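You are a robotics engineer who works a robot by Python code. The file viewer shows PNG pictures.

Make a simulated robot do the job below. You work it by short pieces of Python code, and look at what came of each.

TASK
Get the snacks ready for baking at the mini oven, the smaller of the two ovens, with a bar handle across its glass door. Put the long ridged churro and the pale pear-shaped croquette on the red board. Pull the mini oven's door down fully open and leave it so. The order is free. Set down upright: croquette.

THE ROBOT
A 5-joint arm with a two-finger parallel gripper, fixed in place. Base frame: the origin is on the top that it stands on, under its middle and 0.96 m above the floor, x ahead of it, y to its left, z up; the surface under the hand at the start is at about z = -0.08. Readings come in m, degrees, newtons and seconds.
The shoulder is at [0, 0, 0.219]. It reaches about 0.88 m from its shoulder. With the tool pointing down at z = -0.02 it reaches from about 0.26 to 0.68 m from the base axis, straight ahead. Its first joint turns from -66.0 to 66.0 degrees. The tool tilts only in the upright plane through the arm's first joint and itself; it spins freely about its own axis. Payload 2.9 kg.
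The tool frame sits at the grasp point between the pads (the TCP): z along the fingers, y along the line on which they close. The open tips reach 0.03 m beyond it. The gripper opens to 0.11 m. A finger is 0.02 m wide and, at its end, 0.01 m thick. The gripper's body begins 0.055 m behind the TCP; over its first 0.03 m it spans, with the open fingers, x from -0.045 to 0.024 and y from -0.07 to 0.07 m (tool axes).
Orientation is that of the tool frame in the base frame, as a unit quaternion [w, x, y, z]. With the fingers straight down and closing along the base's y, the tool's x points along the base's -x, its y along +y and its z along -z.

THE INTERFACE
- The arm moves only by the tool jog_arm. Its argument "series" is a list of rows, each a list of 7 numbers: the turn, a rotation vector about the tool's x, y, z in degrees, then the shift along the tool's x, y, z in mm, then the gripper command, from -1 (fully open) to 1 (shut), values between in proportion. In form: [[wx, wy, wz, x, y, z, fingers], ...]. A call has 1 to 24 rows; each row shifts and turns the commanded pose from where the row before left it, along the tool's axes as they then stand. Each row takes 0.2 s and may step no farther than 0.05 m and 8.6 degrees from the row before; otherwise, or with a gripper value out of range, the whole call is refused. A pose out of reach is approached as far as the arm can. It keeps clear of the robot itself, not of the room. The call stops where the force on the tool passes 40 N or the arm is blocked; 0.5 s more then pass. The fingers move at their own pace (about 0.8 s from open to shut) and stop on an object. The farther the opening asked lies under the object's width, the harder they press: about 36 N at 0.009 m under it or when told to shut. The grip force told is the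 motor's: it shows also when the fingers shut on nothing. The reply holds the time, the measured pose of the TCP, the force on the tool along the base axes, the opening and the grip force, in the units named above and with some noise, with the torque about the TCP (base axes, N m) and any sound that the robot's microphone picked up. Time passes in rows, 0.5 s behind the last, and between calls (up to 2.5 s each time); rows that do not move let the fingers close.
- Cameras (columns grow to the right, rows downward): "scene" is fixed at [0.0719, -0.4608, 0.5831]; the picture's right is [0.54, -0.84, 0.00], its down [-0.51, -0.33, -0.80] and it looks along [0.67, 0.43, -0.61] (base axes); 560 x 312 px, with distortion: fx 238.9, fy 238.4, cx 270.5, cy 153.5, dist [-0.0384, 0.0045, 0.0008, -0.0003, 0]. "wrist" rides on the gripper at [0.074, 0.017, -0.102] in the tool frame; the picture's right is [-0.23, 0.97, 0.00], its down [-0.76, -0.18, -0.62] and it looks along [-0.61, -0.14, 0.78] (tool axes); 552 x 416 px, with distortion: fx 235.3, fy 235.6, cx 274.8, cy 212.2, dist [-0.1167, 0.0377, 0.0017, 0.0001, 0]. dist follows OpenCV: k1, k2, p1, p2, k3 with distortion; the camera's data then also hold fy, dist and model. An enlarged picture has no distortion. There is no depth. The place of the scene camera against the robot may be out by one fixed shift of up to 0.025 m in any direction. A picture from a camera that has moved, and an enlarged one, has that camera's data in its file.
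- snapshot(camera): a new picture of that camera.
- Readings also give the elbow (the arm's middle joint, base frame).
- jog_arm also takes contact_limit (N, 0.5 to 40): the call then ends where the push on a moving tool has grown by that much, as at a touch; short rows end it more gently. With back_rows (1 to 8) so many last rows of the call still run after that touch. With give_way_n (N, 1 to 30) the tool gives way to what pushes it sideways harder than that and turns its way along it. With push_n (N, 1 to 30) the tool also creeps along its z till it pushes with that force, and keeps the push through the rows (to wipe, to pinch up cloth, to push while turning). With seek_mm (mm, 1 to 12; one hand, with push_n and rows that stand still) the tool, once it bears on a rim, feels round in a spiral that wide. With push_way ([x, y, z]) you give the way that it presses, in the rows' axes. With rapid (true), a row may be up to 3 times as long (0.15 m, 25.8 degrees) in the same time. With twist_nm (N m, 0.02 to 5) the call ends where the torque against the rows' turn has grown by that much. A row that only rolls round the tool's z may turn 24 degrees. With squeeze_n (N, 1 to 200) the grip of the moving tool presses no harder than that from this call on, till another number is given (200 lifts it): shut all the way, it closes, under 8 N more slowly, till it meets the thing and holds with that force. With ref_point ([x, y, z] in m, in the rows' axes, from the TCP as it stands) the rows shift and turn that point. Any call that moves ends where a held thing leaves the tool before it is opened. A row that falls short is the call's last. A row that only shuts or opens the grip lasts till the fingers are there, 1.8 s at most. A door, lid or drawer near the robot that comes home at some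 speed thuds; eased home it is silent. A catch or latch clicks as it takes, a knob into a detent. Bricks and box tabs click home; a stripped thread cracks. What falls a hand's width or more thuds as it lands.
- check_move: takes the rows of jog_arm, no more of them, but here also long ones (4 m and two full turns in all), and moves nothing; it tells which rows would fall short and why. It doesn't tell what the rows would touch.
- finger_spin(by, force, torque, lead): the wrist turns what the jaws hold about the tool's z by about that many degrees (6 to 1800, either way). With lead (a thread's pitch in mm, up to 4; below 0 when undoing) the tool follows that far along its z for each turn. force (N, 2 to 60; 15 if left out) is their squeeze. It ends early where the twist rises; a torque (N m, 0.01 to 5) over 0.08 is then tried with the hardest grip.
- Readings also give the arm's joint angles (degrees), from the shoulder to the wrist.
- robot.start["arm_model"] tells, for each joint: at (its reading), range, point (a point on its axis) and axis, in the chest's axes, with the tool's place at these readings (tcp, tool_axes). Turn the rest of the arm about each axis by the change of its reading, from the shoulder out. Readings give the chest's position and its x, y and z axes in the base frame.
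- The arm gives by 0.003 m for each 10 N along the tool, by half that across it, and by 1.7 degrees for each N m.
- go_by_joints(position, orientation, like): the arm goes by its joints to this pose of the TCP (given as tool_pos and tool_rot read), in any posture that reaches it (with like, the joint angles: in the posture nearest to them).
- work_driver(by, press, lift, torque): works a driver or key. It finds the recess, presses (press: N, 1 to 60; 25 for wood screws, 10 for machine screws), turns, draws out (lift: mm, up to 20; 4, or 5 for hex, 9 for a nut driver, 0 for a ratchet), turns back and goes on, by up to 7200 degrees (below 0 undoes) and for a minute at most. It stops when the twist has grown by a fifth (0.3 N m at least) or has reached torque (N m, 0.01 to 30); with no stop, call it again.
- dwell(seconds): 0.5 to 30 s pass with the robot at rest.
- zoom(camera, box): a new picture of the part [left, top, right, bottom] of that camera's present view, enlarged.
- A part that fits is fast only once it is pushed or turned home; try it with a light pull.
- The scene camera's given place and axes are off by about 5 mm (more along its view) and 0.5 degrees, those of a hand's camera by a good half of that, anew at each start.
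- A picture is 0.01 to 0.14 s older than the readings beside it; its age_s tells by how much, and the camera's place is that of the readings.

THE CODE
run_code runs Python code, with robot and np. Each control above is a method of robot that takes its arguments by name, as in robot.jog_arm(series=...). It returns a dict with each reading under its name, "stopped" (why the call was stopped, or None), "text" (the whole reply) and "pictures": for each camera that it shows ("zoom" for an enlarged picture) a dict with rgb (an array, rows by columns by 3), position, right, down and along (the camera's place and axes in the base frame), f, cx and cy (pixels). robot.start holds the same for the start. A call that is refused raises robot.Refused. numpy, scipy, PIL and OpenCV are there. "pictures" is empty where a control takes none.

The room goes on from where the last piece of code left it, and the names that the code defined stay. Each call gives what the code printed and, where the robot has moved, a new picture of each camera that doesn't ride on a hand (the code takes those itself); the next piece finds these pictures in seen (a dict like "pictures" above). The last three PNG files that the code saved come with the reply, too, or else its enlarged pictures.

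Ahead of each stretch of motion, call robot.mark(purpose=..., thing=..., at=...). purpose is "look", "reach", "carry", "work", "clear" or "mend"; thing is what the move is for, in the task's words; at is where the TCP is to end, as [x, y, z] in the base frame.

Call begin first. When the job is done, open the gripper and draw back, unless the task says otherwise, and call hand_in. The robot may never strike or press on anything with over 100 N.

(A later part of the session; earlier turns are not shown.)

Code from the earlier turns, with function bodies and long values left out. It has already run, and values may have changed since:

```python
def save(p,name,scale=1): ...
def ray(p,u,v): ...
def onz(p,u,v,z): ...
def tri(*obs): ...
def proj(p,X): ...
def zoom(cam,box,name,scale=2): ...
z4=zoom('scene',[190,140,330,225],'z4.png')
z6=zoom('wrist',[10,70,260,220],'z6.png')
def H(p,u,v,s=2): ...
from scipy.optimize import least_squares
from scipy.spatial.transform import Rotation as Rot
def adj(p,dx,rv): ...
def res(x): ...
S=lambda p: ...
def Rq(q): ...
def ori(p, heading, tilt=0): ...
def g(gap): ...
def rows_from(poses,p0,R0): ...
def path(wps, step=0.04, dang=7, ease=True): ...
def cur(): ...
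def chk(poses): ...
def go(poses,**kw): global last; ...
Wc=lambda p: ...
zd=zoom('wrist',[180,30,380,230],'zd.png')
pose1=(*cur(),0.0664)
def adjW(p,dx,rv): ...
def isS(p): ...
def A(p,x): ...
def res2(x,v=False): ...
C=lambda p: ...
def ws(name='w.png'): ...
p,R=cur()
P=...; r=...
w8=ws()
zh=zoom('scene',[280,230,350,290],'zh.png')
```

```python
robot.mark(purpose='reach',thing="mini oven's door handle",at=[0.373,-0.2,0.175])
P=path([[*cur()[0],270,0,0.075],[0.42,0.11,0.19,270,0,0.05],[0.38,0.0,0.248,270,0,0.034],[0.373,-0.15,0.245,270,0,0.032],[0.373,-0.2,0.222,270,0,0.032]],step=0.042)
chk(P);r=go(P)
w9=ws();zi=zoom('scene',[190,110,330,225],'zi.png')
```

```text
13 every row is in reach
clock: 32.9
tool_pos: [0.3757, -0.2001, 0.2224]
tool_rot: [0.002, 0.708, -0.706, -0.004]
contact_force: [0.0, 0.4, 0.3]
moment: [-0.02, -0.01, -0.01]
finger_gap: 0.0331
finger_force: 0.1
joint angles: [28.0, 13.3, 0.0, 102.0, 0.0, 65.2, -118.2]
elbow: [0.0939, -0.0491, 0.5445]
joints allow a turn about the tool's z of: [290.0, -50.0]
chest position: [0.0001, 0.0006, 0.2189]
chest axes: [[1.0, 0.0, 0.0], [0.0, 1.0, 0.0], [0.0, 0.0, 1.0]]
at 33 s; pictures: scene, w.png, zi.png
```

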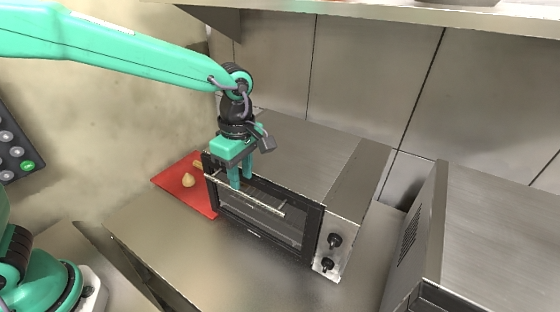

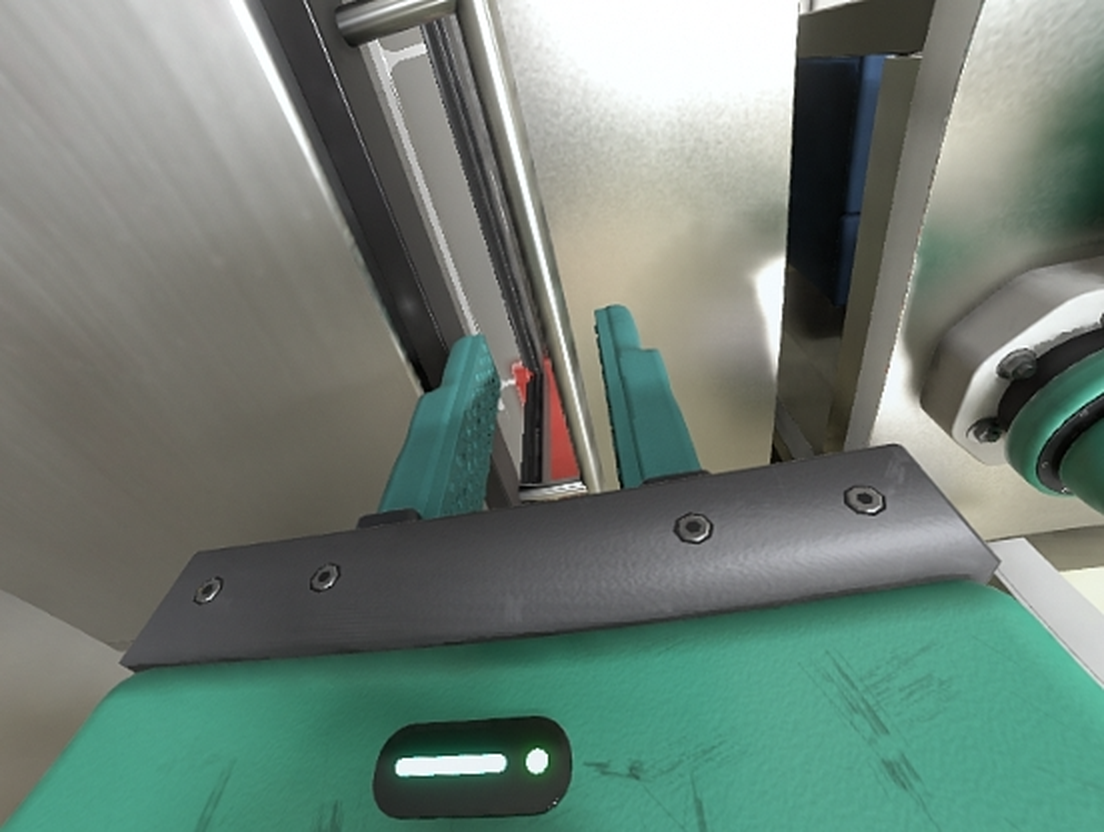

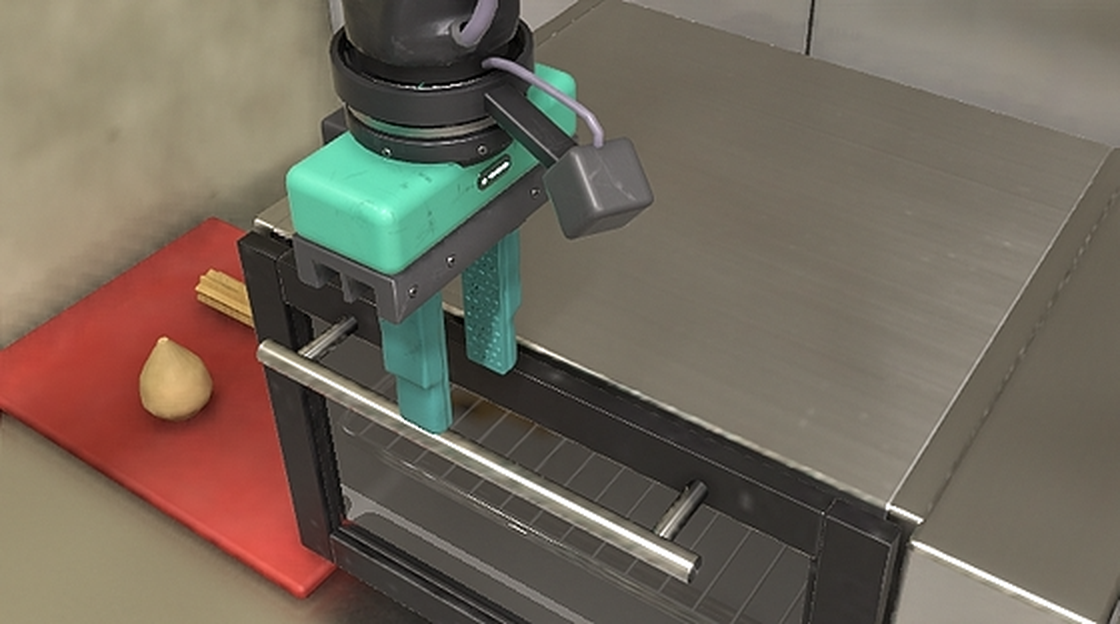

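```python
def onx(p,u,v,x):
    o,d=ray(p,u,v); return o+d*(x-o[0])/d[0]
def liney(a,b):
    (o1,d1),(o2,d2)=ray(*a),ray(*b)
    t=np.linalg.solve(np.array([d1[[0,2]],-d2[[0,2]]]).T,(o2-o1)[[0,2]]);return o1+d1*t[0]
print('bar',liney(H(w9,477,4),H(C(zi),694,569)),liney(H(w9,592,485),H(C(zi),264,350)),liney(H(w9,551,300),H(C(zi),480,458)))
print('dia',onz(*H(w9,458,10),0.158)-onz(*H(w9,497,10),0.158))
print('post',tri(H(w9,343,25),H(C(zi),699,489)))
print('door top front',liney(H(w9,300,2),H(C(z4),920,477)))
print('door BR',onx(*H(C(zh),502,384),0.4137),onx(*H(C(zh),517,352),0.428),onx(*H(C(zh),793,551),0.416))
print('top back',onz(*H(C(z4),142,92),0.175),onz(*H(C(z4),124,108),0.175))
hinge=np.array([0.418,-0.054]);bar0=np.array([0.3725,0.1585])
def rot(pt,th,h=None):
    h=hinge if h is None else h
    t=np.radians(th);v=np.array(pt)-h
    return h+np.array([v[0]*np.cos(t)-v[1]*np.sin(t),v[0]*np.sin(t)+v[1]*np.cos(t)])
def oriB(p,tilt):
    az=np.arctan2(p[1],p[0]);t=np.radians(tilt)
    z=np.array([np.cos(az)*np.sin(t),np.sin(az)*np.sin(t),-np.cos(t)])
    y=np.cross(z,[0,-1,0]);y/=np.linalg.norm(y);return Rot.from_matrix(np.stack([np.cross(y,z),y,z],1))
def barpose(th,tilt,gr,y=-0.2,dep=0.016,h=None):
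    b=rot(bar0,th,h);B=np.array([b[0],y,b[1]]);R=oriB(B,tilt);return (B-R.apply([0,0,dep]),R,gr)
for tm in(0,8,12,15):
    chk([barpose(0,0,1)]+[barpose(t,tm*t/48,1) for t in range(4,49,4)])
```

```text
bar [ 0.3726 -0.2909  0.1601] [ 0.3747 -0.0959  0.1565] [ 0.3724 -0.2007  0.1614]
dia [ 0.0106 -0.0026  0.    ]
post (array([ 0.4112, -0.296 ,  0.1582]), [0.0, 0.0])
door top front [ 0.4149 -0.3006  0.1731]
door BR [ 0.4137 -0.3797 -0.0594] [ 0.428  -0.3782 -0.0671] [ 0.416  -0.4594 -0.0615]
top back [ 0.4231 -0.0244  0.175 ] [ 0.4123 -0.0261  0.175 ]
13 every row is in reach
13 every row is in reach
13 every row is in reach
13 every row is in reach
at 33 s; pictures: scene
```

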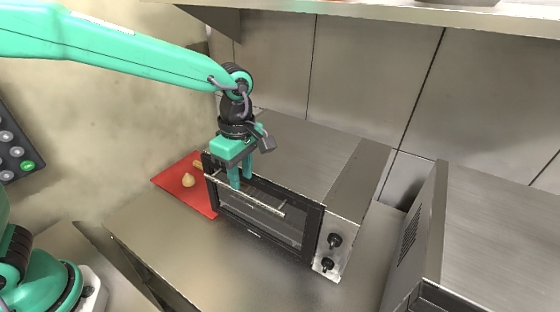

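```python
bar0=np.array([0.3728,0.159])
tp=barpose(0,0,1)[0]
r=go(path([[*cur()[0],270,0,0.032],[*tp,270,0,0.032]],step=0.02))
if not r['stopped'] and np.linalg.norm(r['contact_force'])<3:
    last=robot.jog_arm(series=[[0,0,0,0,0,0,1]],squeeze_n=15);print(last['text'])
    if 0.007<last['finger_gap']<0.016:
        robot.mark(purpose='work',thing="mini oven's door",at=list(map(float,barpose(45,12,1)[0])))
        r=go([barpose(t,12*t/45,1) for t in (0.7,2,3.5,5.5,8,10.5,13,15.5,18,20)])
w10=ws();zj=zoom('scene',[160,130,340,290],'zj.png')
```

```text
clock: 34.1
tool_pos: [0.3715, -0.1997, 0.1758]
tool_rot: [0.001, -0.705, 0.709, -0.002]
contact_force: [0.4, 1.0, -0.1]
moment: [0.01, -0.03, 0.0]
finger_gap: 0.0331
finger_force: 0.1
joint angles: [28.4, 15.9, 0.0, 107.3, 0.0, 56.7, -118.0]
elbow: [0.1042, -0.0556, 0.5383]
joints allow a turn about the tool's z of: [290.0, -50.0]
chest position: [0.0001, 0.0006, 0.2189]
chest axes: [[1.0, 0.0, 0.0], [0.0, 1.0, 0.0], [0.0, 0.0, 1.0]]
clock: 35.9
tool_pos: [0.3726, -0.1988, 0.1752]
tool_rot: [0.0, -0.706, 0.708, 0.0]
contact_force: [0.6, 0.1, -0.1]
mean force: [0.06, -0.11, 0.07]
moment: [-0.07, 0.02, 0.04]
finger_gap: 0.0121
finger_force: 15.1
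joint angles: [28.3, 16.0, 0.0, 107.2, 0.0, 56.7, -118.1]
elbow: [0.1058, -0.0583, 0.5385]
joints allow a turn about the tool's z of: [290.0, -50.0]
chest position: [0.0001, 0.0006, 0.2189]
chest axes: [[1.0, 0.0, 0.0], [0.0, 1.0, 0.0], [0.0, 0.0, 1.0]]
clock: 38.4
tool_pos: [0.3016, -0.1995, 0.148]
tool_rot: [0.01, -0.705, 0.707, -0.048]
contact_force: [-0.1, 5.1, 1.8]
moment: [0.05, -0.14, 0.01]
finger_gap: 0.0121
finger_force: 15.0
joint angles: [33.5, 6.9, 0.0, 124.9, 0.0, 42.5, -123.3]
elbow: [0.0562, -0.035, 0.5508]
joints allow a turn about the tool's z of: [290.0, -40.0]
chest position: [0.0001, 0.0006, 0.2189]
chest axes: [[1.0, 0.0, 0.0], [0.0, 1.0, 0.0], [0.0, 0.0, 1.0]]
at 38 s; pictures: scene, w.png, zj.png
```

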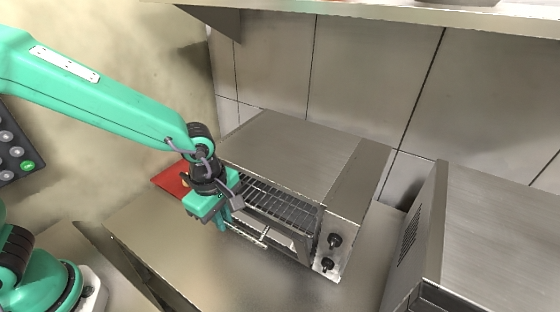

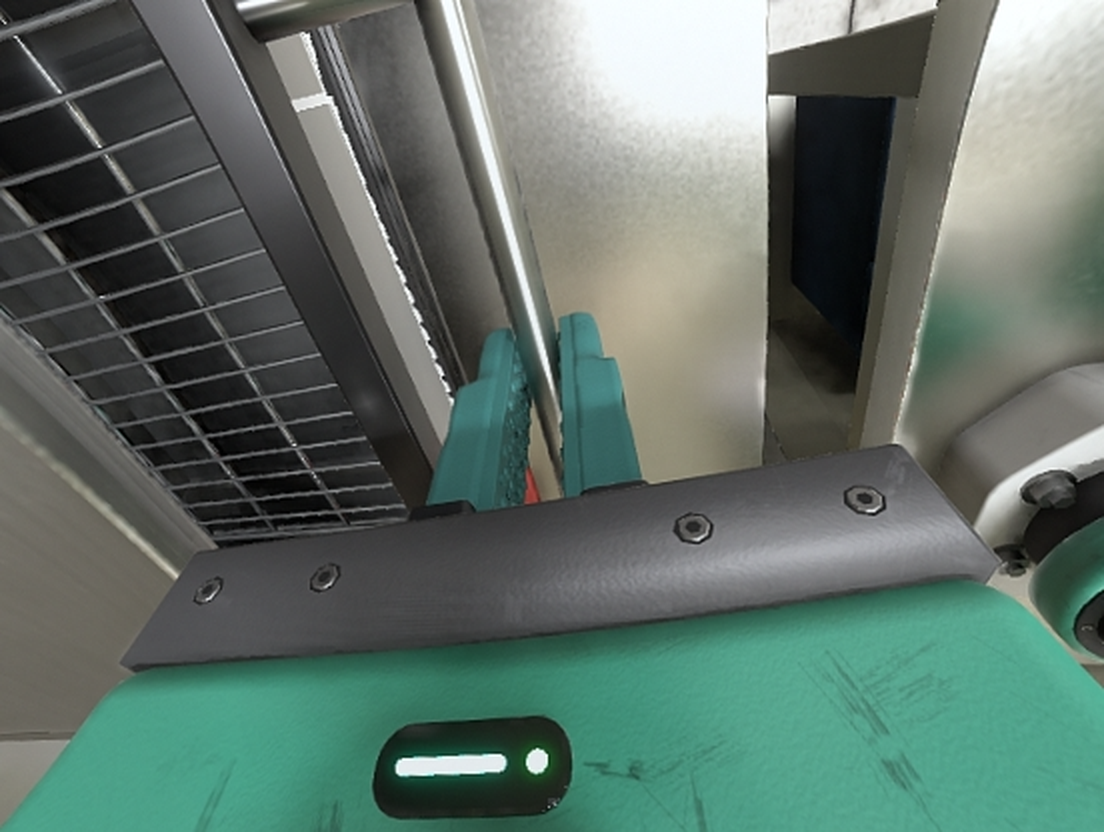

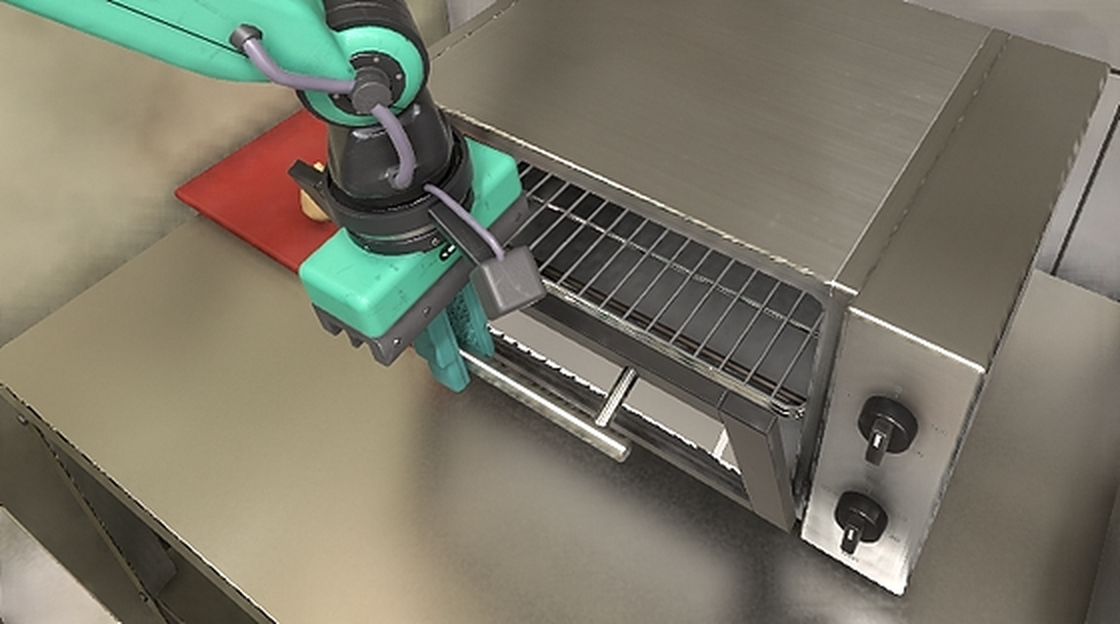

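```python
zk=zoom('scene',[250,215,330,275],'zk.png')
print('bar0',ony(*H(C(z4),742,549),-0.3163) if 'ony' in dir() else '')
def ony(p,u,v,y):
    o,d=ray(p,u,v); return o+d*(y-o[1])/d[1]
print('bar0',ony(*H(C(z4),742,549),-0.3163),'bar',ony(*H(C(zj),626,455),-0.3163),rot(bar0,20))
print('TR',ony(*H(C(zj),766,434),-0.379),rot([0.4142,0.1754],20))
print('BR',ony(*H(C(zj),788,532),-0.379),rot([0.4142,-0.059],20))
```

```text
bar0 
bar0 [ 0.3724 -0.3163  0.1608] bar [ 0.303  -0.3163  0.1307] [0.3027 0.1307]
TR [ 0.3334 -0.379   0.1637] [0.336  0.1603]
BR [ 0.409  -0.379  -0.0539] [ 0.4161 -0.06  ]
at 38 s; pictures: zk.png
```

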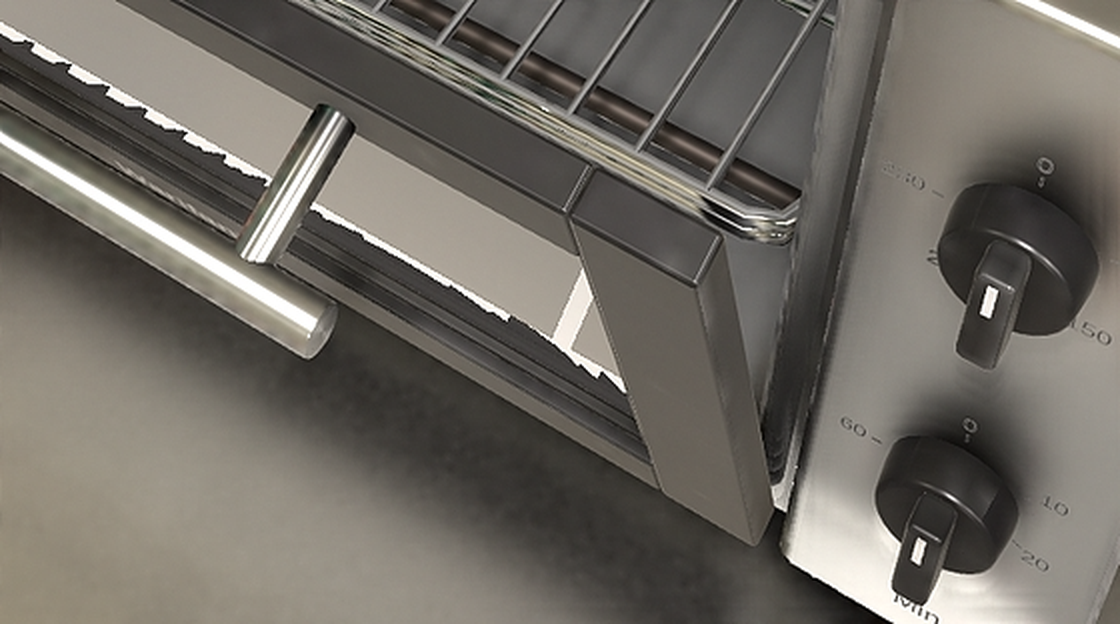

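```python
a0=[ony(*H(C(z4),742,549),-0.3163),ony(*H(C(z4),1008,514),-0.379),ony(*H(C(zh),502,384),-0.379)]
a1=[ony(*H(C(zk),320,331),-0.3163),ony(*H(C(zk),696,284),-0.379),ony(*H(C(zk),755,546),-0.379)]
print(np.array(a0),np.array(a1),ony(*H(C(zk),722,237),-0.379),ony(*H(C(zk),773,510),-0.379))
print('panel corner',proj(C(zk),onx(*H(C(zh),526,398),0.416))*2+.5)
f=lambda x:np.concatenate([rot(a[[0,2]],x[2],x[:2])-b[[0,2]] for a,b in zip(a0,a1)])
so=least_squares(f,[0.418,-0.054,20]);print(so.x,f(so.x))
for th,tl in((20,5.3),(40,12),(45,14),(48,15),(50,15)):
    p_,R_,_=barpose(th,tl,1);e=rot([0.4142,0.175],th)
    print(th,R_.inv().apply(np.array([e[0],-0.2,e[1]])-p_))
# finger thickness from wrist picture
p,R=pose1[:2]
for uv in((727,519),(795,515),(832,590),(880,592)):
    o,d=ray(*H(C(zd),*uv));o=R.inv().apply(o-p);d=R.inv().apply(d);print(o+d*(0.01-o[0])/d[0])
```

```text
[[ 0.3724 -0.3163  0.1608]
 [ 0.4145 -0.379   0.1751]
 [ 0.4164 -0.379  -0.0645]] [[ 0.3029 -0.3163  0.1339]
 [ 0.3351 -0.379   0.1614]
 [ 0.4128 -0.379  -0.0607]] [ 0.3457 -0.379   0.1629] [ 0.4234 -0.379  -0.0592]
panel corner [[783.5677 556.4628]]
[ 0.413  -0.0701 18.689 ] [-0.0023  0.0017  0.0007  0.0013  0.0016 -0.003 ]
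20 [ 0.0014 -0.0356 -0.0105]
40 [ 0.0046 -0.0275 -0.0186]
45 [ 0.0057 -0.0252 -0.0201]
48 [ 0.0064 -0.0237 -0.021 ]
50 [ 0.0066 -0.0223 -0.0218]
[0.01   0.0344 0.0298]
[0.01   0.0438 0.0263]
[0.01   0.0433 0.0032]
[0.01   0.0485 0.0004]
at 38 s; pictures: none, as the robot has not moved
```

```python
hinge=np.array([0.415,-0.058])
p,R=cur();B=p+R.apply([0,0,0.016]);print(B,rot(bar0,20))
P=[barpose(t,5.5+7.5*(t-20)/22,1,y=B[1]+0.0005) for t in (21.5,24,27,30,33,36,38.5,40.5,42,42,42,42)]
chk(P);r=go(P)
w11=ws();zl=zoom('scene',[150,150,340,300],'zl.png')
```

```text
[ 0.3029 -0.2004  0.1321] [0.3011 0.1315]
12 every row is in reach
clock: 41.1
tool_pos: [0.2366, -0.1979, 0.0882]
tool_rot: [0.01, -0.698, 0.707, -0.111]
contact_force: [0.3, 3.5, 0.5]
mean force: [1.43, 2.58, -0.07]
moment: [0.1, -0.09, 0.0]
finger_gap: 0.0116
finger_force: 14.2
joint angles: [40.0, 4.5, 0.0, 142.9, 0.0, 19.8, -129.3]
elbow: [0.0422, -0.038, 0.5557]
joints allow a turn about the tool's z of: [300.0, -40.0]
chest position: [0.0001, 0.0006, 0.2189]
chest axes: [[1.0, 0.0, 0.0], [0.0, 1.0, 0.0], [0.0, 0.0, 1.0]]
at 41 s; pictures: scene, w.png, zl.png
```

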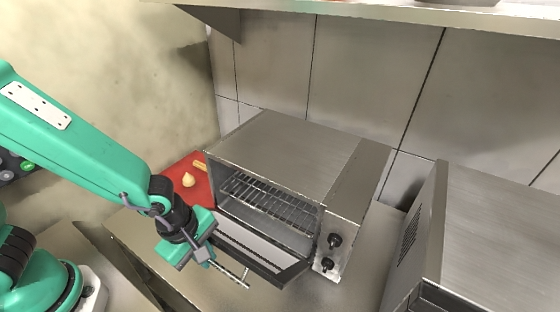

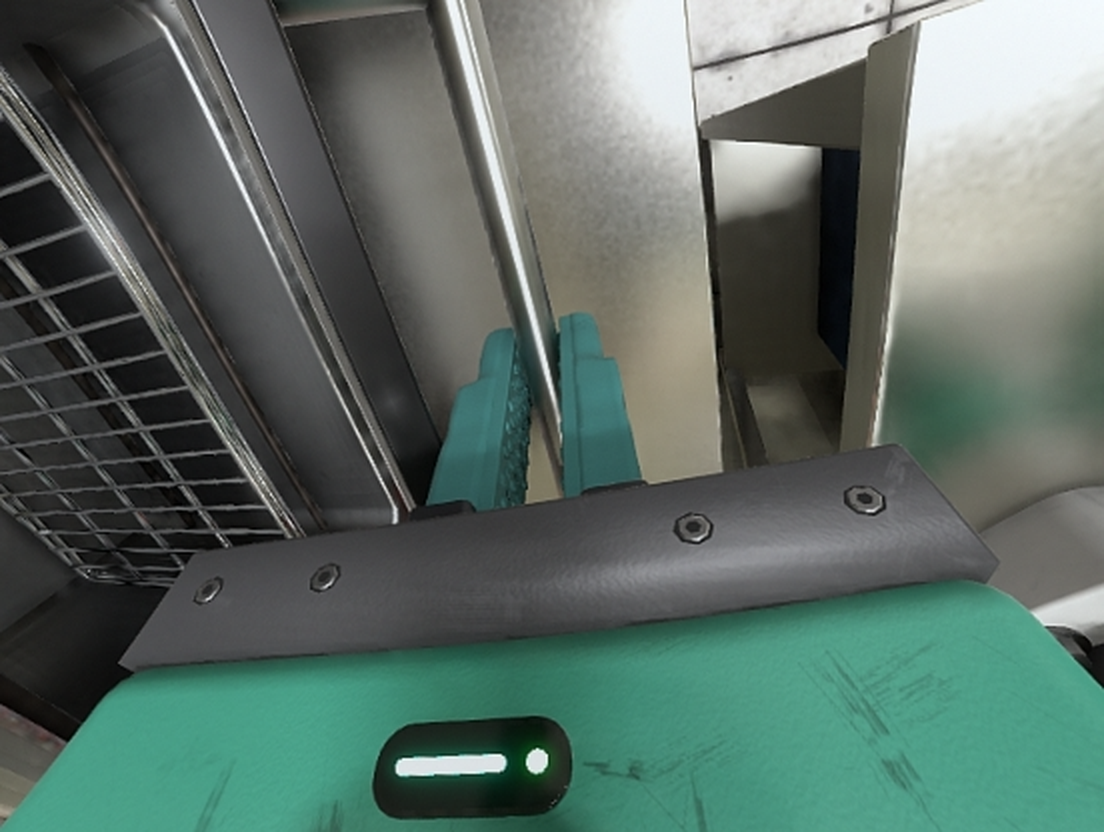

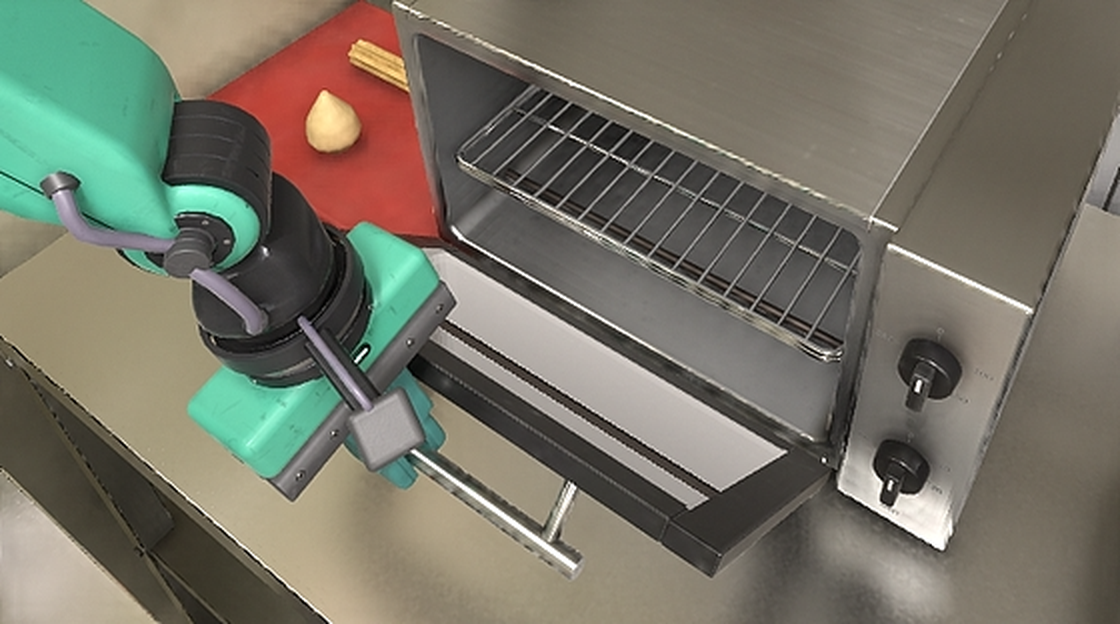

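```python
p,R=cur()
e1=liney(H(w11,400,335),H(C(zl),712,577));e2=liney(H(w11,320,320),H(C(zl),722,556));b=liney(H(w11,530,300),H(C(zl),575,569))
print(e1,e2,b,R.inv().apply(e1-p),R.inv().apply(b-p),rot([0.4142,0.175],42),rot([0.426,0.175],42))
robot.mark(purpose='clear',thing="mini oven's door handle",at=list(map(float,p+R.apply([0,0,-0.07]))))
r=go([(p,R,g(0.019))]*3)
w12=ws()
```

```text
[ 0.2589 -0.2281  0.1064] [ 0.2615 -0.2391  0.125 ] [ 0.2795 -0.1877 -0.0566] [ 0.0319 -0.0251 -0.0096] [-0.0315 -0.0175  0.147 ] [0.2585 0.1146] [0.2673 0.1225]
clock: 42.1
tool_pos: [0.2351, -0.2, 0.0892]
tool_rot: [0.01, -0.698, 0.707, -0.112]
contact_force: [0.2, -0.5, -0.1]
mean force: [-0.29, 1.43, -0.25]
moment: [0.02, 0.0, 0.01]
finger_gap: 0.0186
finger_force: 0.1
joint angles: [40.4, 4.6, 0.0, 142.8, 0.0, 19.7, -129.7]
elbow: [0.0422, -0.038, 0.5557]
joints allow a turn about the tool's z of: [300.0, -40.0]
chest position: [0.0001, 0.0006, 0.2189]
chest axes: [[1.0, 0.0, 0.0], [0.0, 1.0, 0.0], [0.0, 0.0, 1.0]]
at 42 s; pictures: scene, w.png
```

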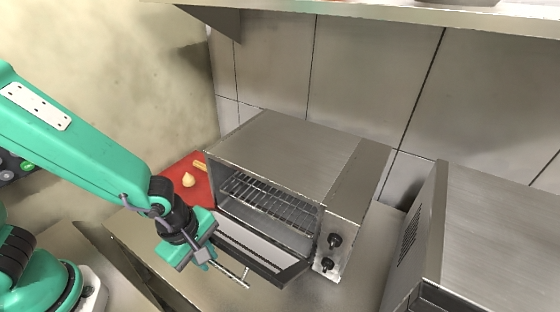

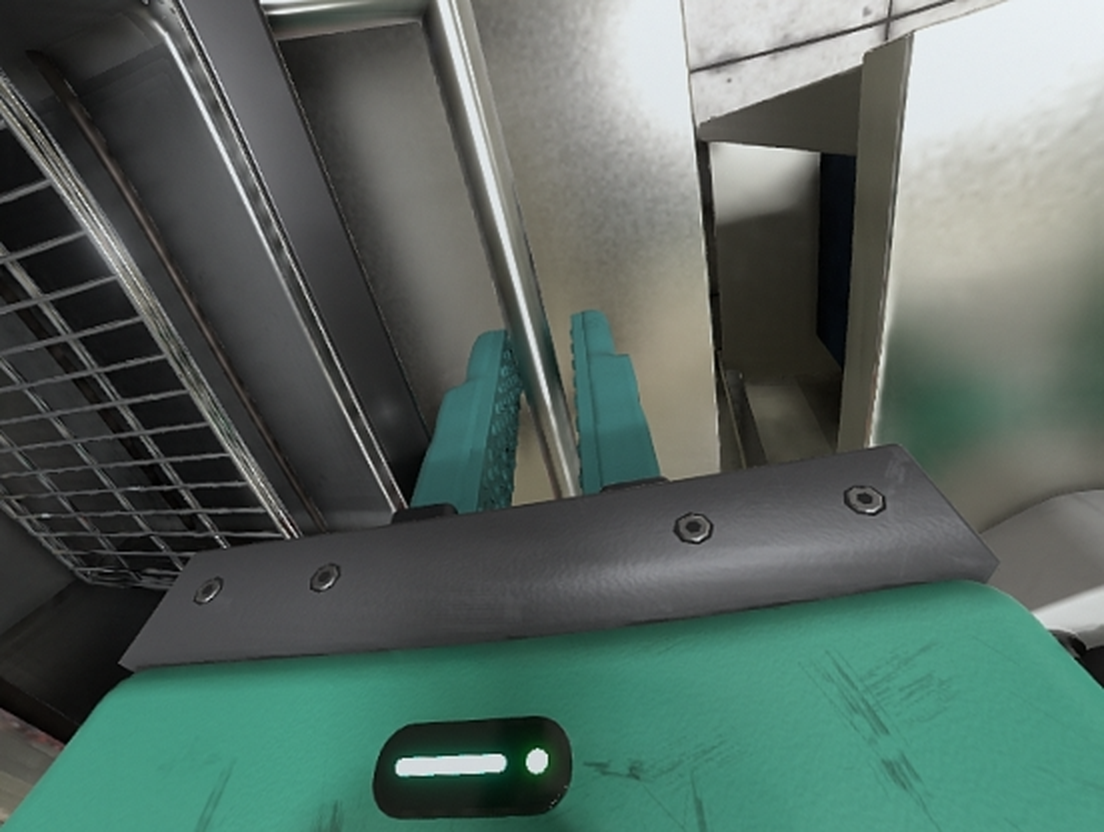

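```python
def pushpose(th,y=-0.2):
    c=rot([0.436,0.156],th);q=np.array([c[0],y,c[1]+0.021]);return (q,ori(q,270,0),g(0.004))
p,R=cur()
P1=[(p+R.apply([0,0,-d]),R,g(0.019)) for d in (0.01,0.028,0.05)]
a=P1[-1][0];q0=pushpose(39)[0]
mid=[(a+[-0.002,0.002,0.022],10),(np.array([0.245,-0.196,0.174]),6),(np.array([0.272,-0.2,0.176]),2),(q0+[-0.003,0,0.016],0),(q0,0)]
P2=[(q,oriB(q,t),g(0.019) if i==0 else g(0.004)) for i,(q,t) in enumerate(mid)]
P3=[pushpose(t) for t in (40.5,42,44,47,50.5,54,57.5,61,64,66.5,68,68,68)]
print(q0,a);chk(P1+P2+P3)
robot.mark(purpose='reach',thing="mini oven's door",at=list(map(float,q0)))
r=go(P1+P2)
w13=ws();zm=zoom('scene',[150,150,340,300],'zl.png')
```

```text
[ 0.2966 -0.2     0.1425] [ 0.2266 -0.1928  0.1379]
21 every row is in reach
clock: 44.2
tool_pos: [0.2965, -0.1978, 0.1427]
tool_rot: [0.0, 0.708, -0.706, 0.001]
contact_force: [0.3, 0.2, -0.3]
moment: [0.02, 0.01, -0.01]
finger_gap: 0.0054
finger_force: 0.1
joint angles: [33.8, 9.4, 0.0, 122.7, 0.0, 47.9, -124.0]
elbow: [0.0695, -0.0489, 0.5494]
joints allow a turn about the tool's z of: [290.0, -40.0]
chest position: [0.0001, 0.0006, 0.2189]
chest axes: [[1.0, 0.0, 0.0], [0.0, 1.0, 0.0], [0.0, 0.0, 1.0]]
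at 44 s; pictures: scene, w.png, zl.png
```

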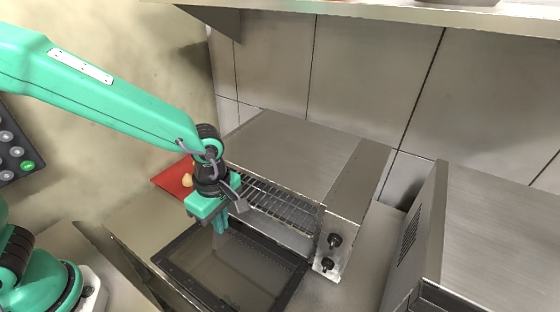

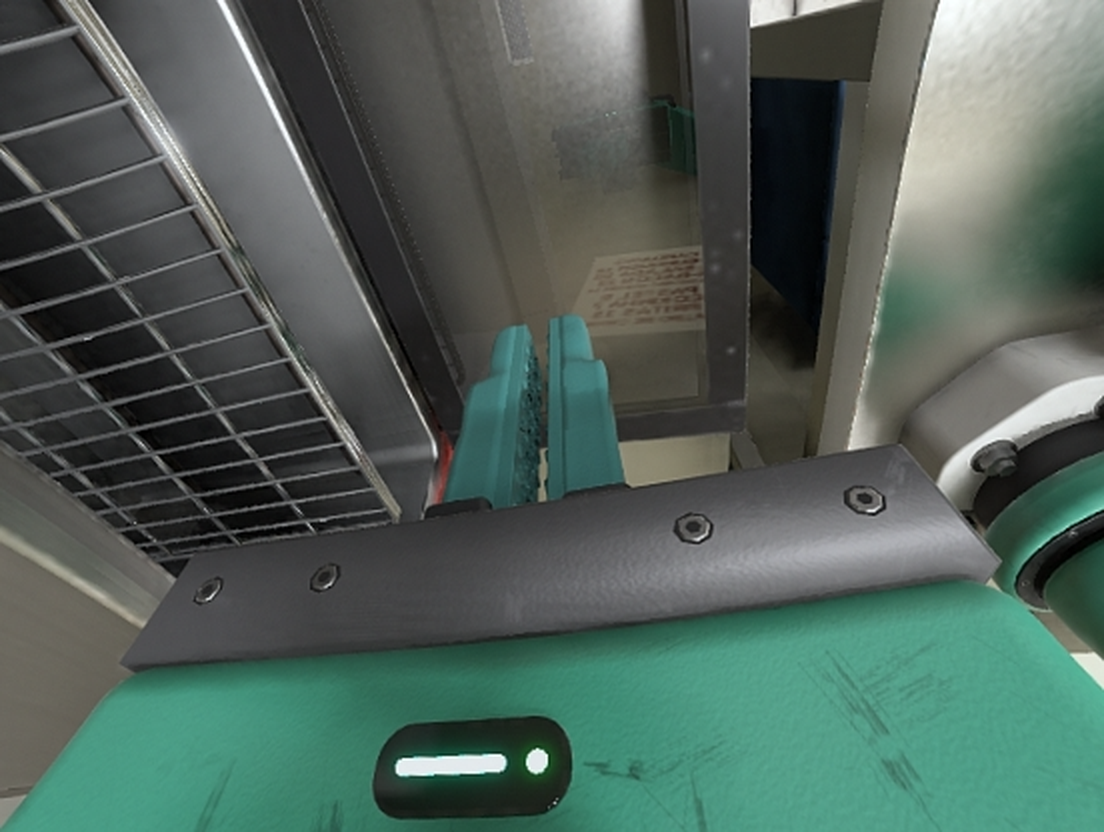

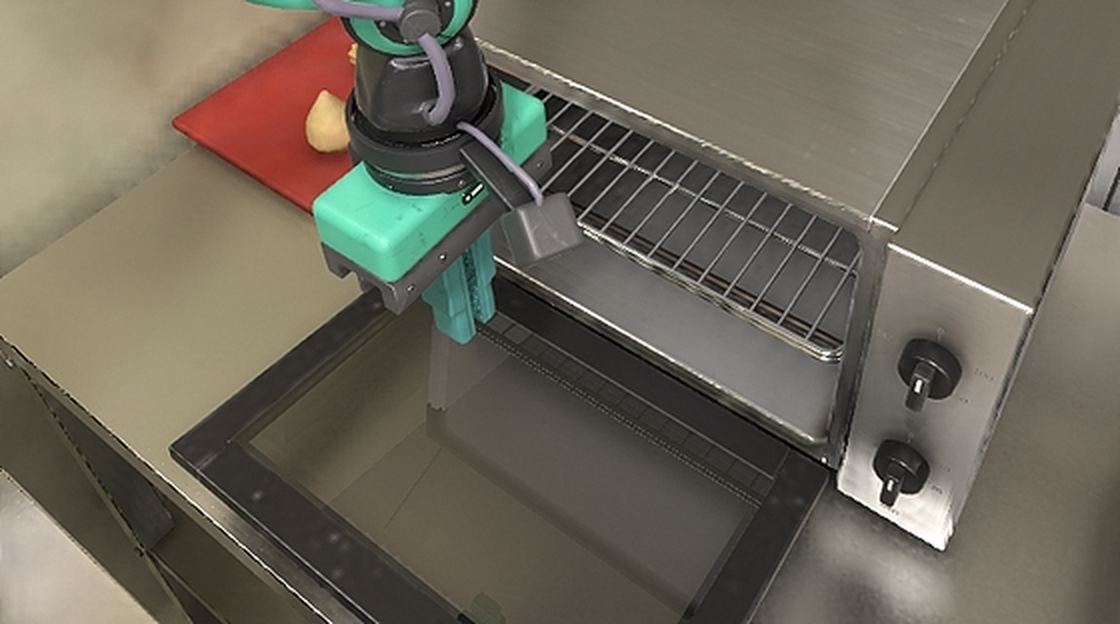

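```python
c1=tri(H(w13,746,428),H(C(zm),170,447));print(c1)
print(ony(*H(C(zm),170,447),-0.0255),ony(*H(C(zm),172,457),-0.0255))
for th in (74,76,78,80,82,84,86,90):
    e=rot([0.4255,0.175],th);print(th,e,'bar',rot(bar0,th),proj(C(zm),[e[0],-0.0255,e[1]])*2+.5,proj(w13,[e[0],-0.0255,e[1]])*2+.5)
zn=zoom('scene',[140,245,230,312],'zn.png');zo=zoom('wrist',[290,0,420,240],'zo.png')
```

```text
(array([ 0.1858, -0.0305, -0.019 ]), [0.0016, 0.0016])
[ 0.187  -0.0255 -0.0231] [ 0.1853 -0.0255 -0.0324]
74 [0.1939 0.0163] bar [ 0.1948 -0.0388] [[160.5562 404.0507]] [[750.0599 470.4489]]
76 [0.1915 0.0086] bar [ 0.1942 -0.0464] [[160.8758 414.1228]] [[750.0158 462.0846]]
78 [0.1893 0.0007] bar [ 0.194  -0.0542] [[161.6242 423.8211]] [[749.5404 453.9962]]
80 [ 0.1874 -0.0072] bar [ 0.194  -0.0619] [[162.7929 433.1288]] [[748.6577 446.1856]]
82 [ 0.1857 -0.0152] bar [ 0.1942 -0.0696] [[164.3721 442.0311]] [[747.3907 438.6537]]
84 [ 0.1844 -0.0232] bar [ 0.1948 -0.0773] [[166.3505 450.5149]] [[745.7619 431.4   ]]
86 [ 0.1833 -0.0313] bar [ 0.1956 -0.085 ] [[168.7163 458.569 ]] [[743.793 424.423]]
90 [ 0.182  -0.0475] bar [ 0.198  -0.1002] [[174.5572 473.3523]] [[738.917  411.2896]]
at 44 s; pictures: zn.png, zo.png
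```

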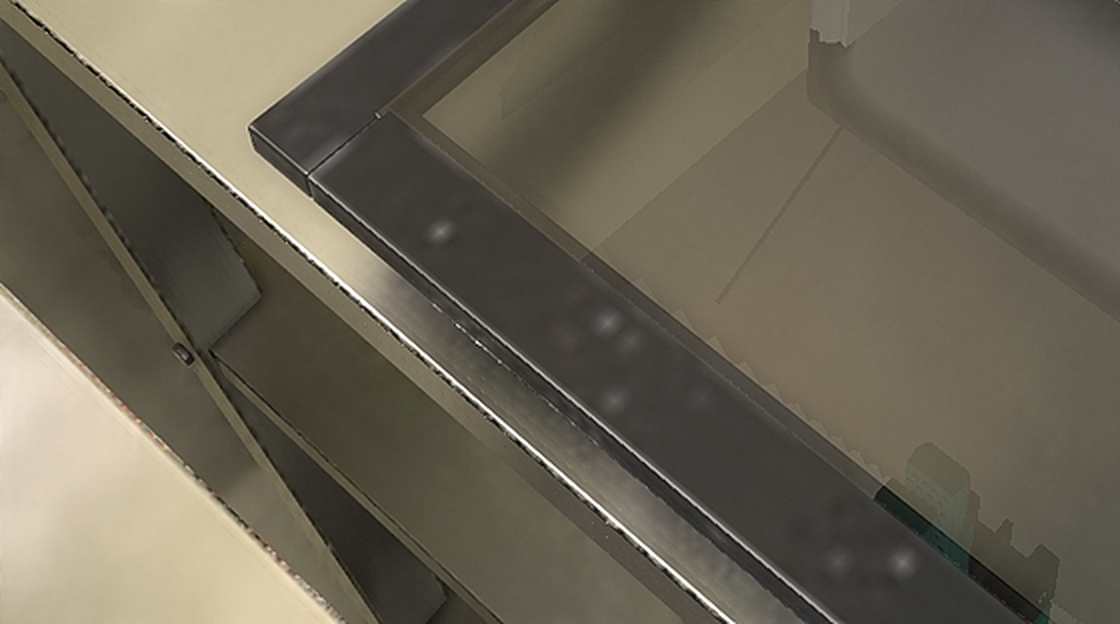

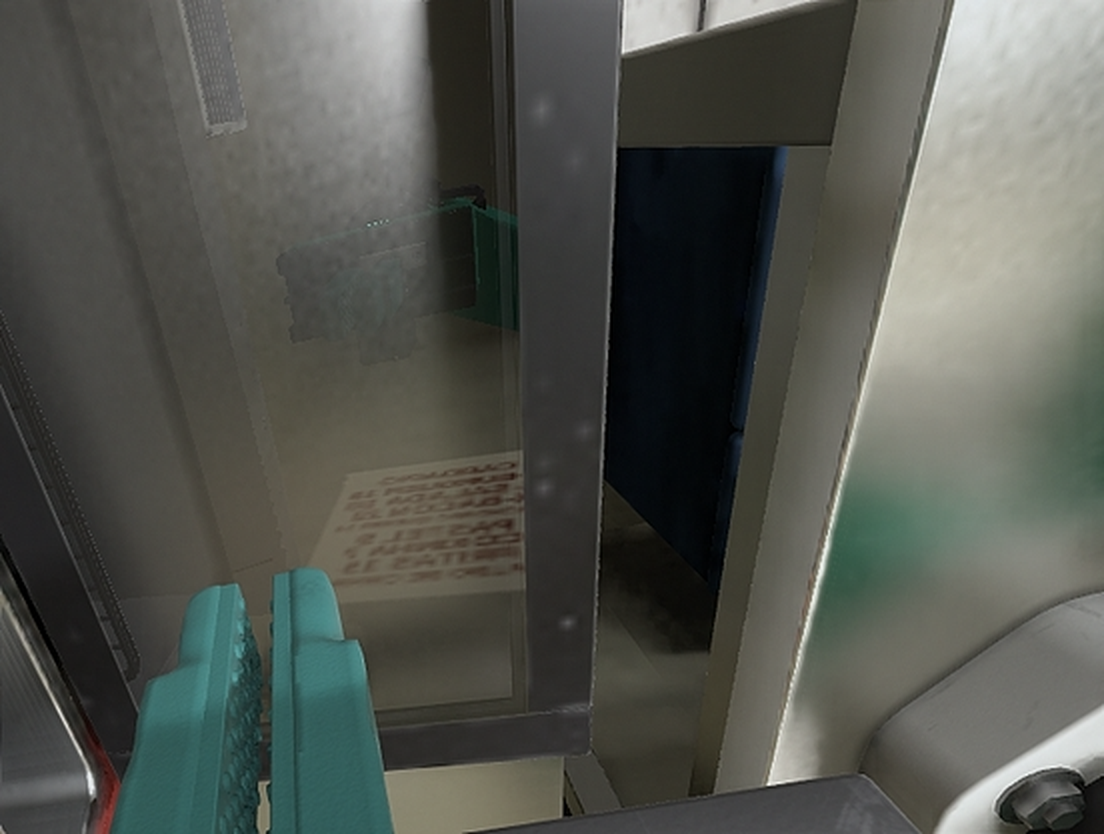

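```python
def camat(q,h):
    p,R=cur();D=ori(q,h)*R.inv();c=dict(w13);c['position']=np.array(q)+D.apply(w13['position']-p)
    for k in('right','down','along'): c[k]=D.apply(w13[k])
    return c
end=[0.30,-0.23,0.33]
for h in (270,255,240,225):
    uv=proj(camat(end,h),[0.27,-0.43,-0.065])[0];print(h,uv)
    if uv[1]>12: break
robot.mark(purpose='clear',thing="mini oven's door",at=end)
r=go(path([[*cur()[0],270,0,0.02],[*end,h,0,0.11]],step=0.04))
w14=ws();s2=robot.snapshot(camera='scene')['pictures']['scene'];save(s2,'s.png',2.5);_=zoom('scene',[140,130,230,220],'zc.png')
```

```text
270 [262.5779 -68.9835]
255 [228.0357 -56.8097]
240 [199.8362 -32.7184]
225 [180.3291  -1.9219]
clock: 46.3
tool_pos: [0.3002, -0.2306, 0.3311]
tool_rot: [0.0, -0.383, 0.924, 0.0]
contact_force: [-0.6, 0.8, -0.3]
moment: [0.02, 0.02, 0.01]
finger_gap: 0.11
finger_force: 0.1
joint angles: [37.6, 1.6, 0.0, 97.7, 0.0, 80.7, -82.6]
elbow: [0.0322, -0.0221, 0.5585]
joints allow a turn about the tool's z of: [250.0, -90.0]
chest position: [0.0001, 0.0006, 0.2189]
chest axes: [[1.0, 0.0, 0.0], [0.0, 1.0, 0.0], [0.0, 0.0, 1.0]]
at 46 s; pictures: scene, w.png, s.png, zc.png
```

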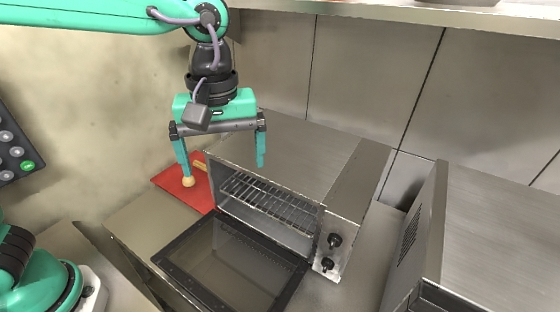

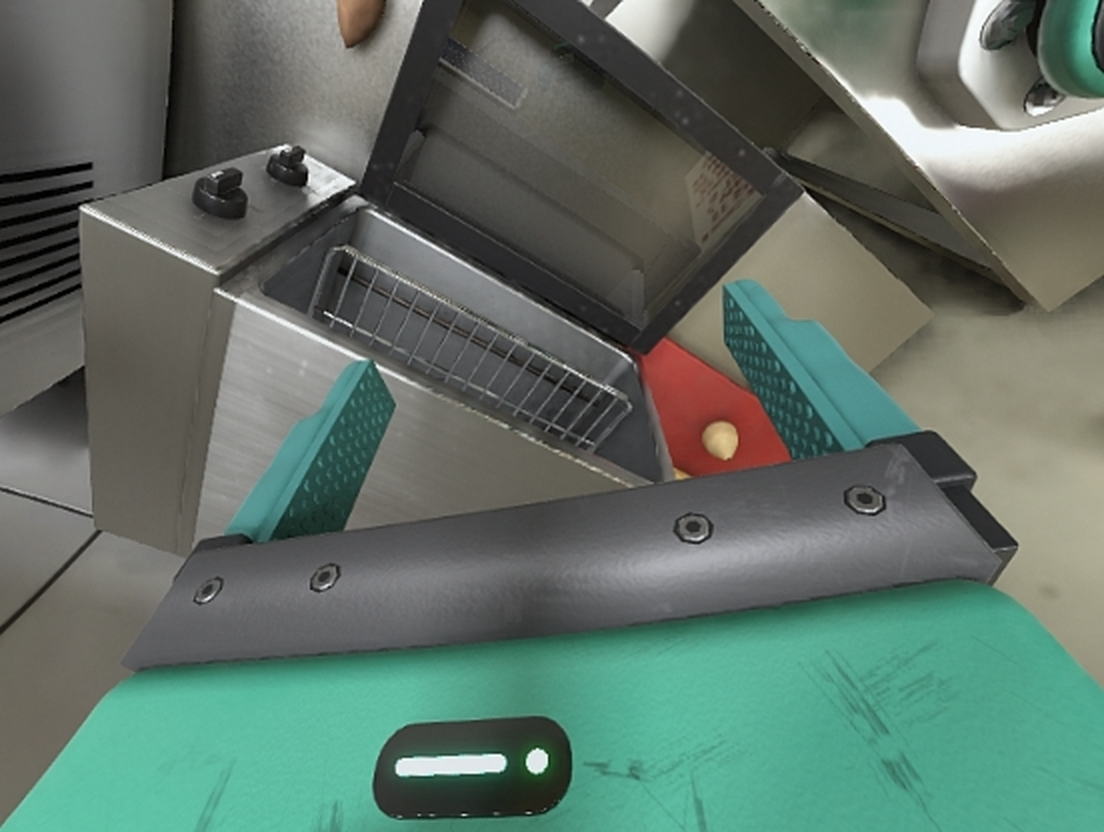

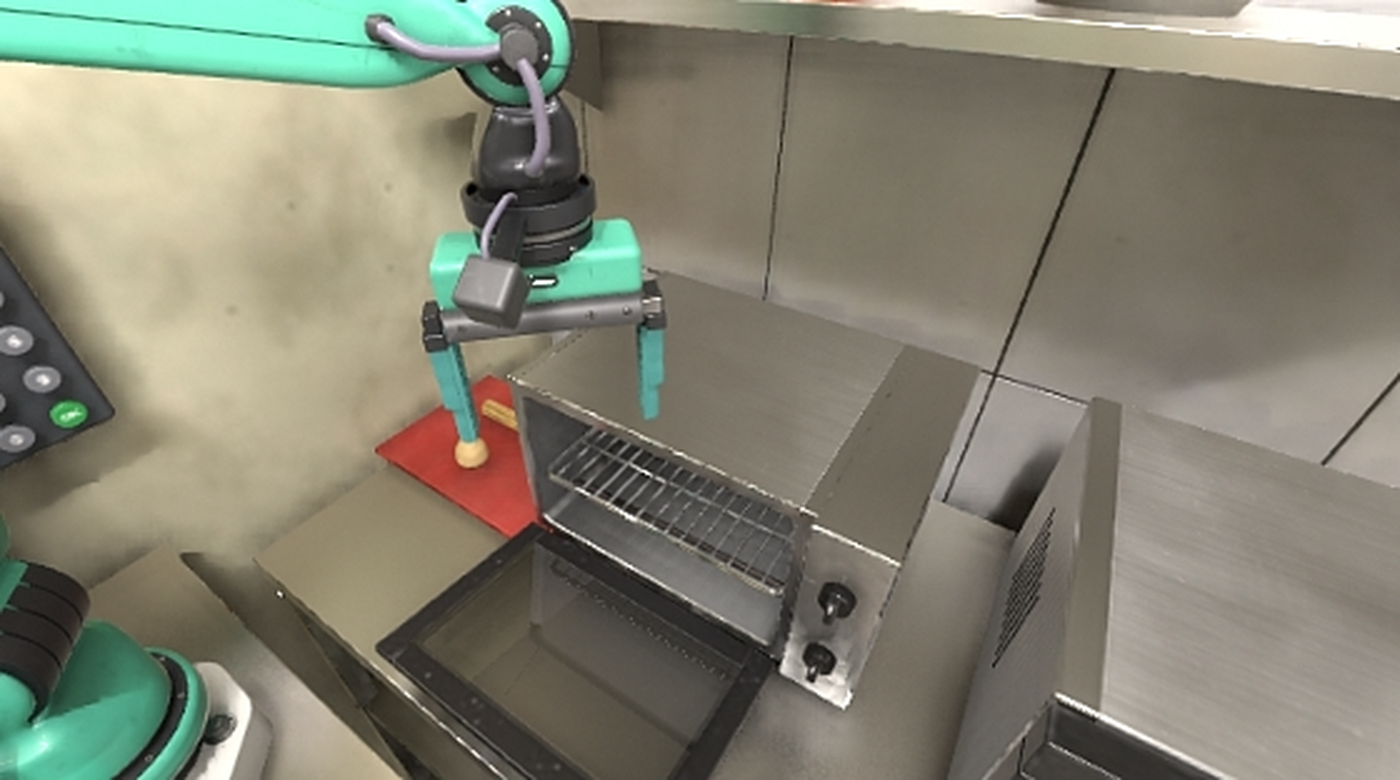

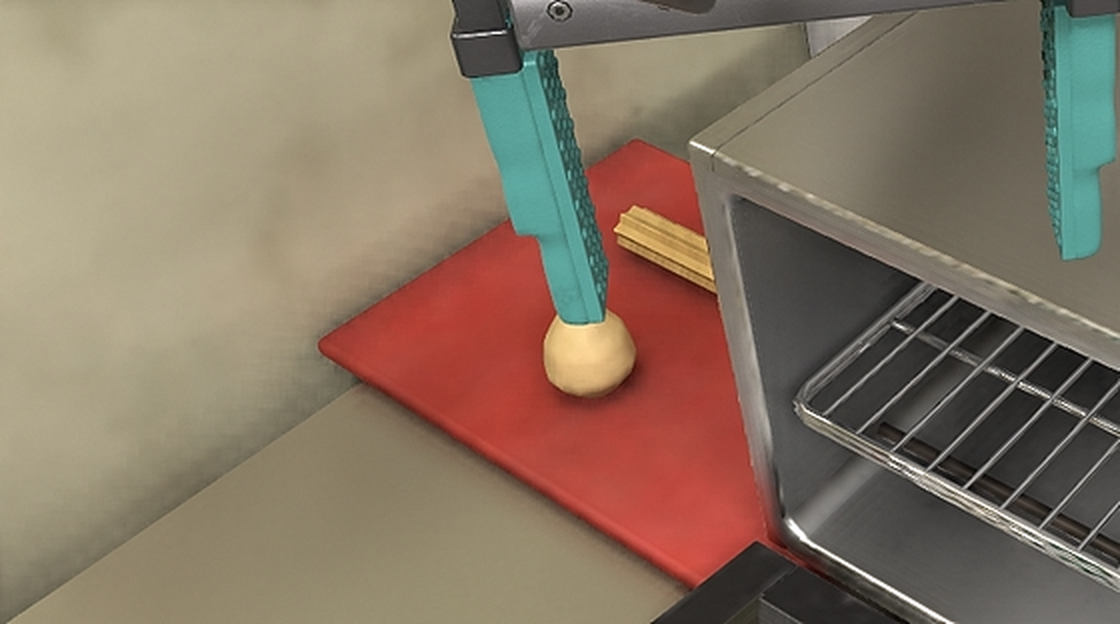

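```python
print('brown tip',onz(*H(w14,349,47),-0.066),onz(*H(C(z6),309,219),-0.066))
print('door corner',tri(H(w14,805,190),H(C(zn),249,127),H(C(zo),591,753)))
print('croquette tip',tri(H(w14,724,458),H(w8,544,301)))
_=zoom('wrist',[310,160,410,250],'zc.png')
```

```text
brown tip [ 0.3102 -0.4306 -0.066 ] [ 0.314  -0.4321 -0.066 ]
door corner (array([ 0.1857, -0.0267, -0.0209]), [0.001, 0.0004, 0.0012])
croquette tip (array([ 0.4633,  0.1385, -0.0103]), [0.0027, 0.0027])
at 46 s; pictures: zc.png
```

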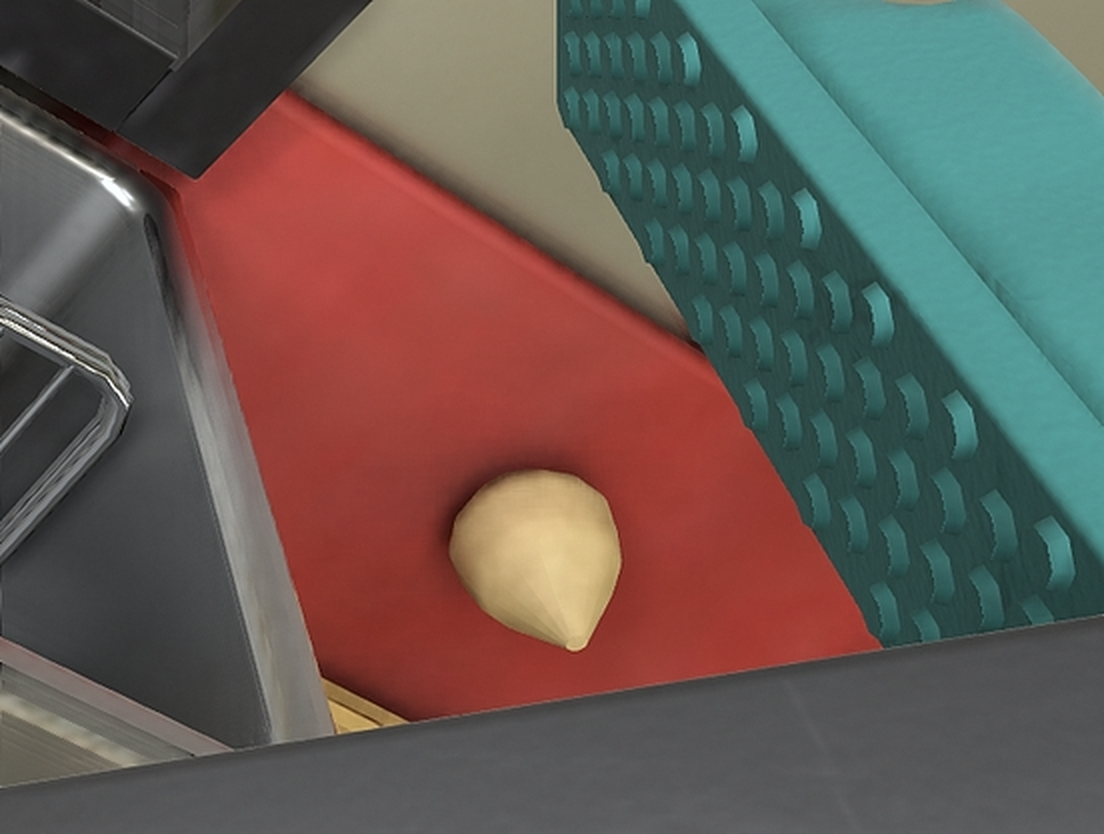

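Request:
hand_in()

```text
Handed in.
```

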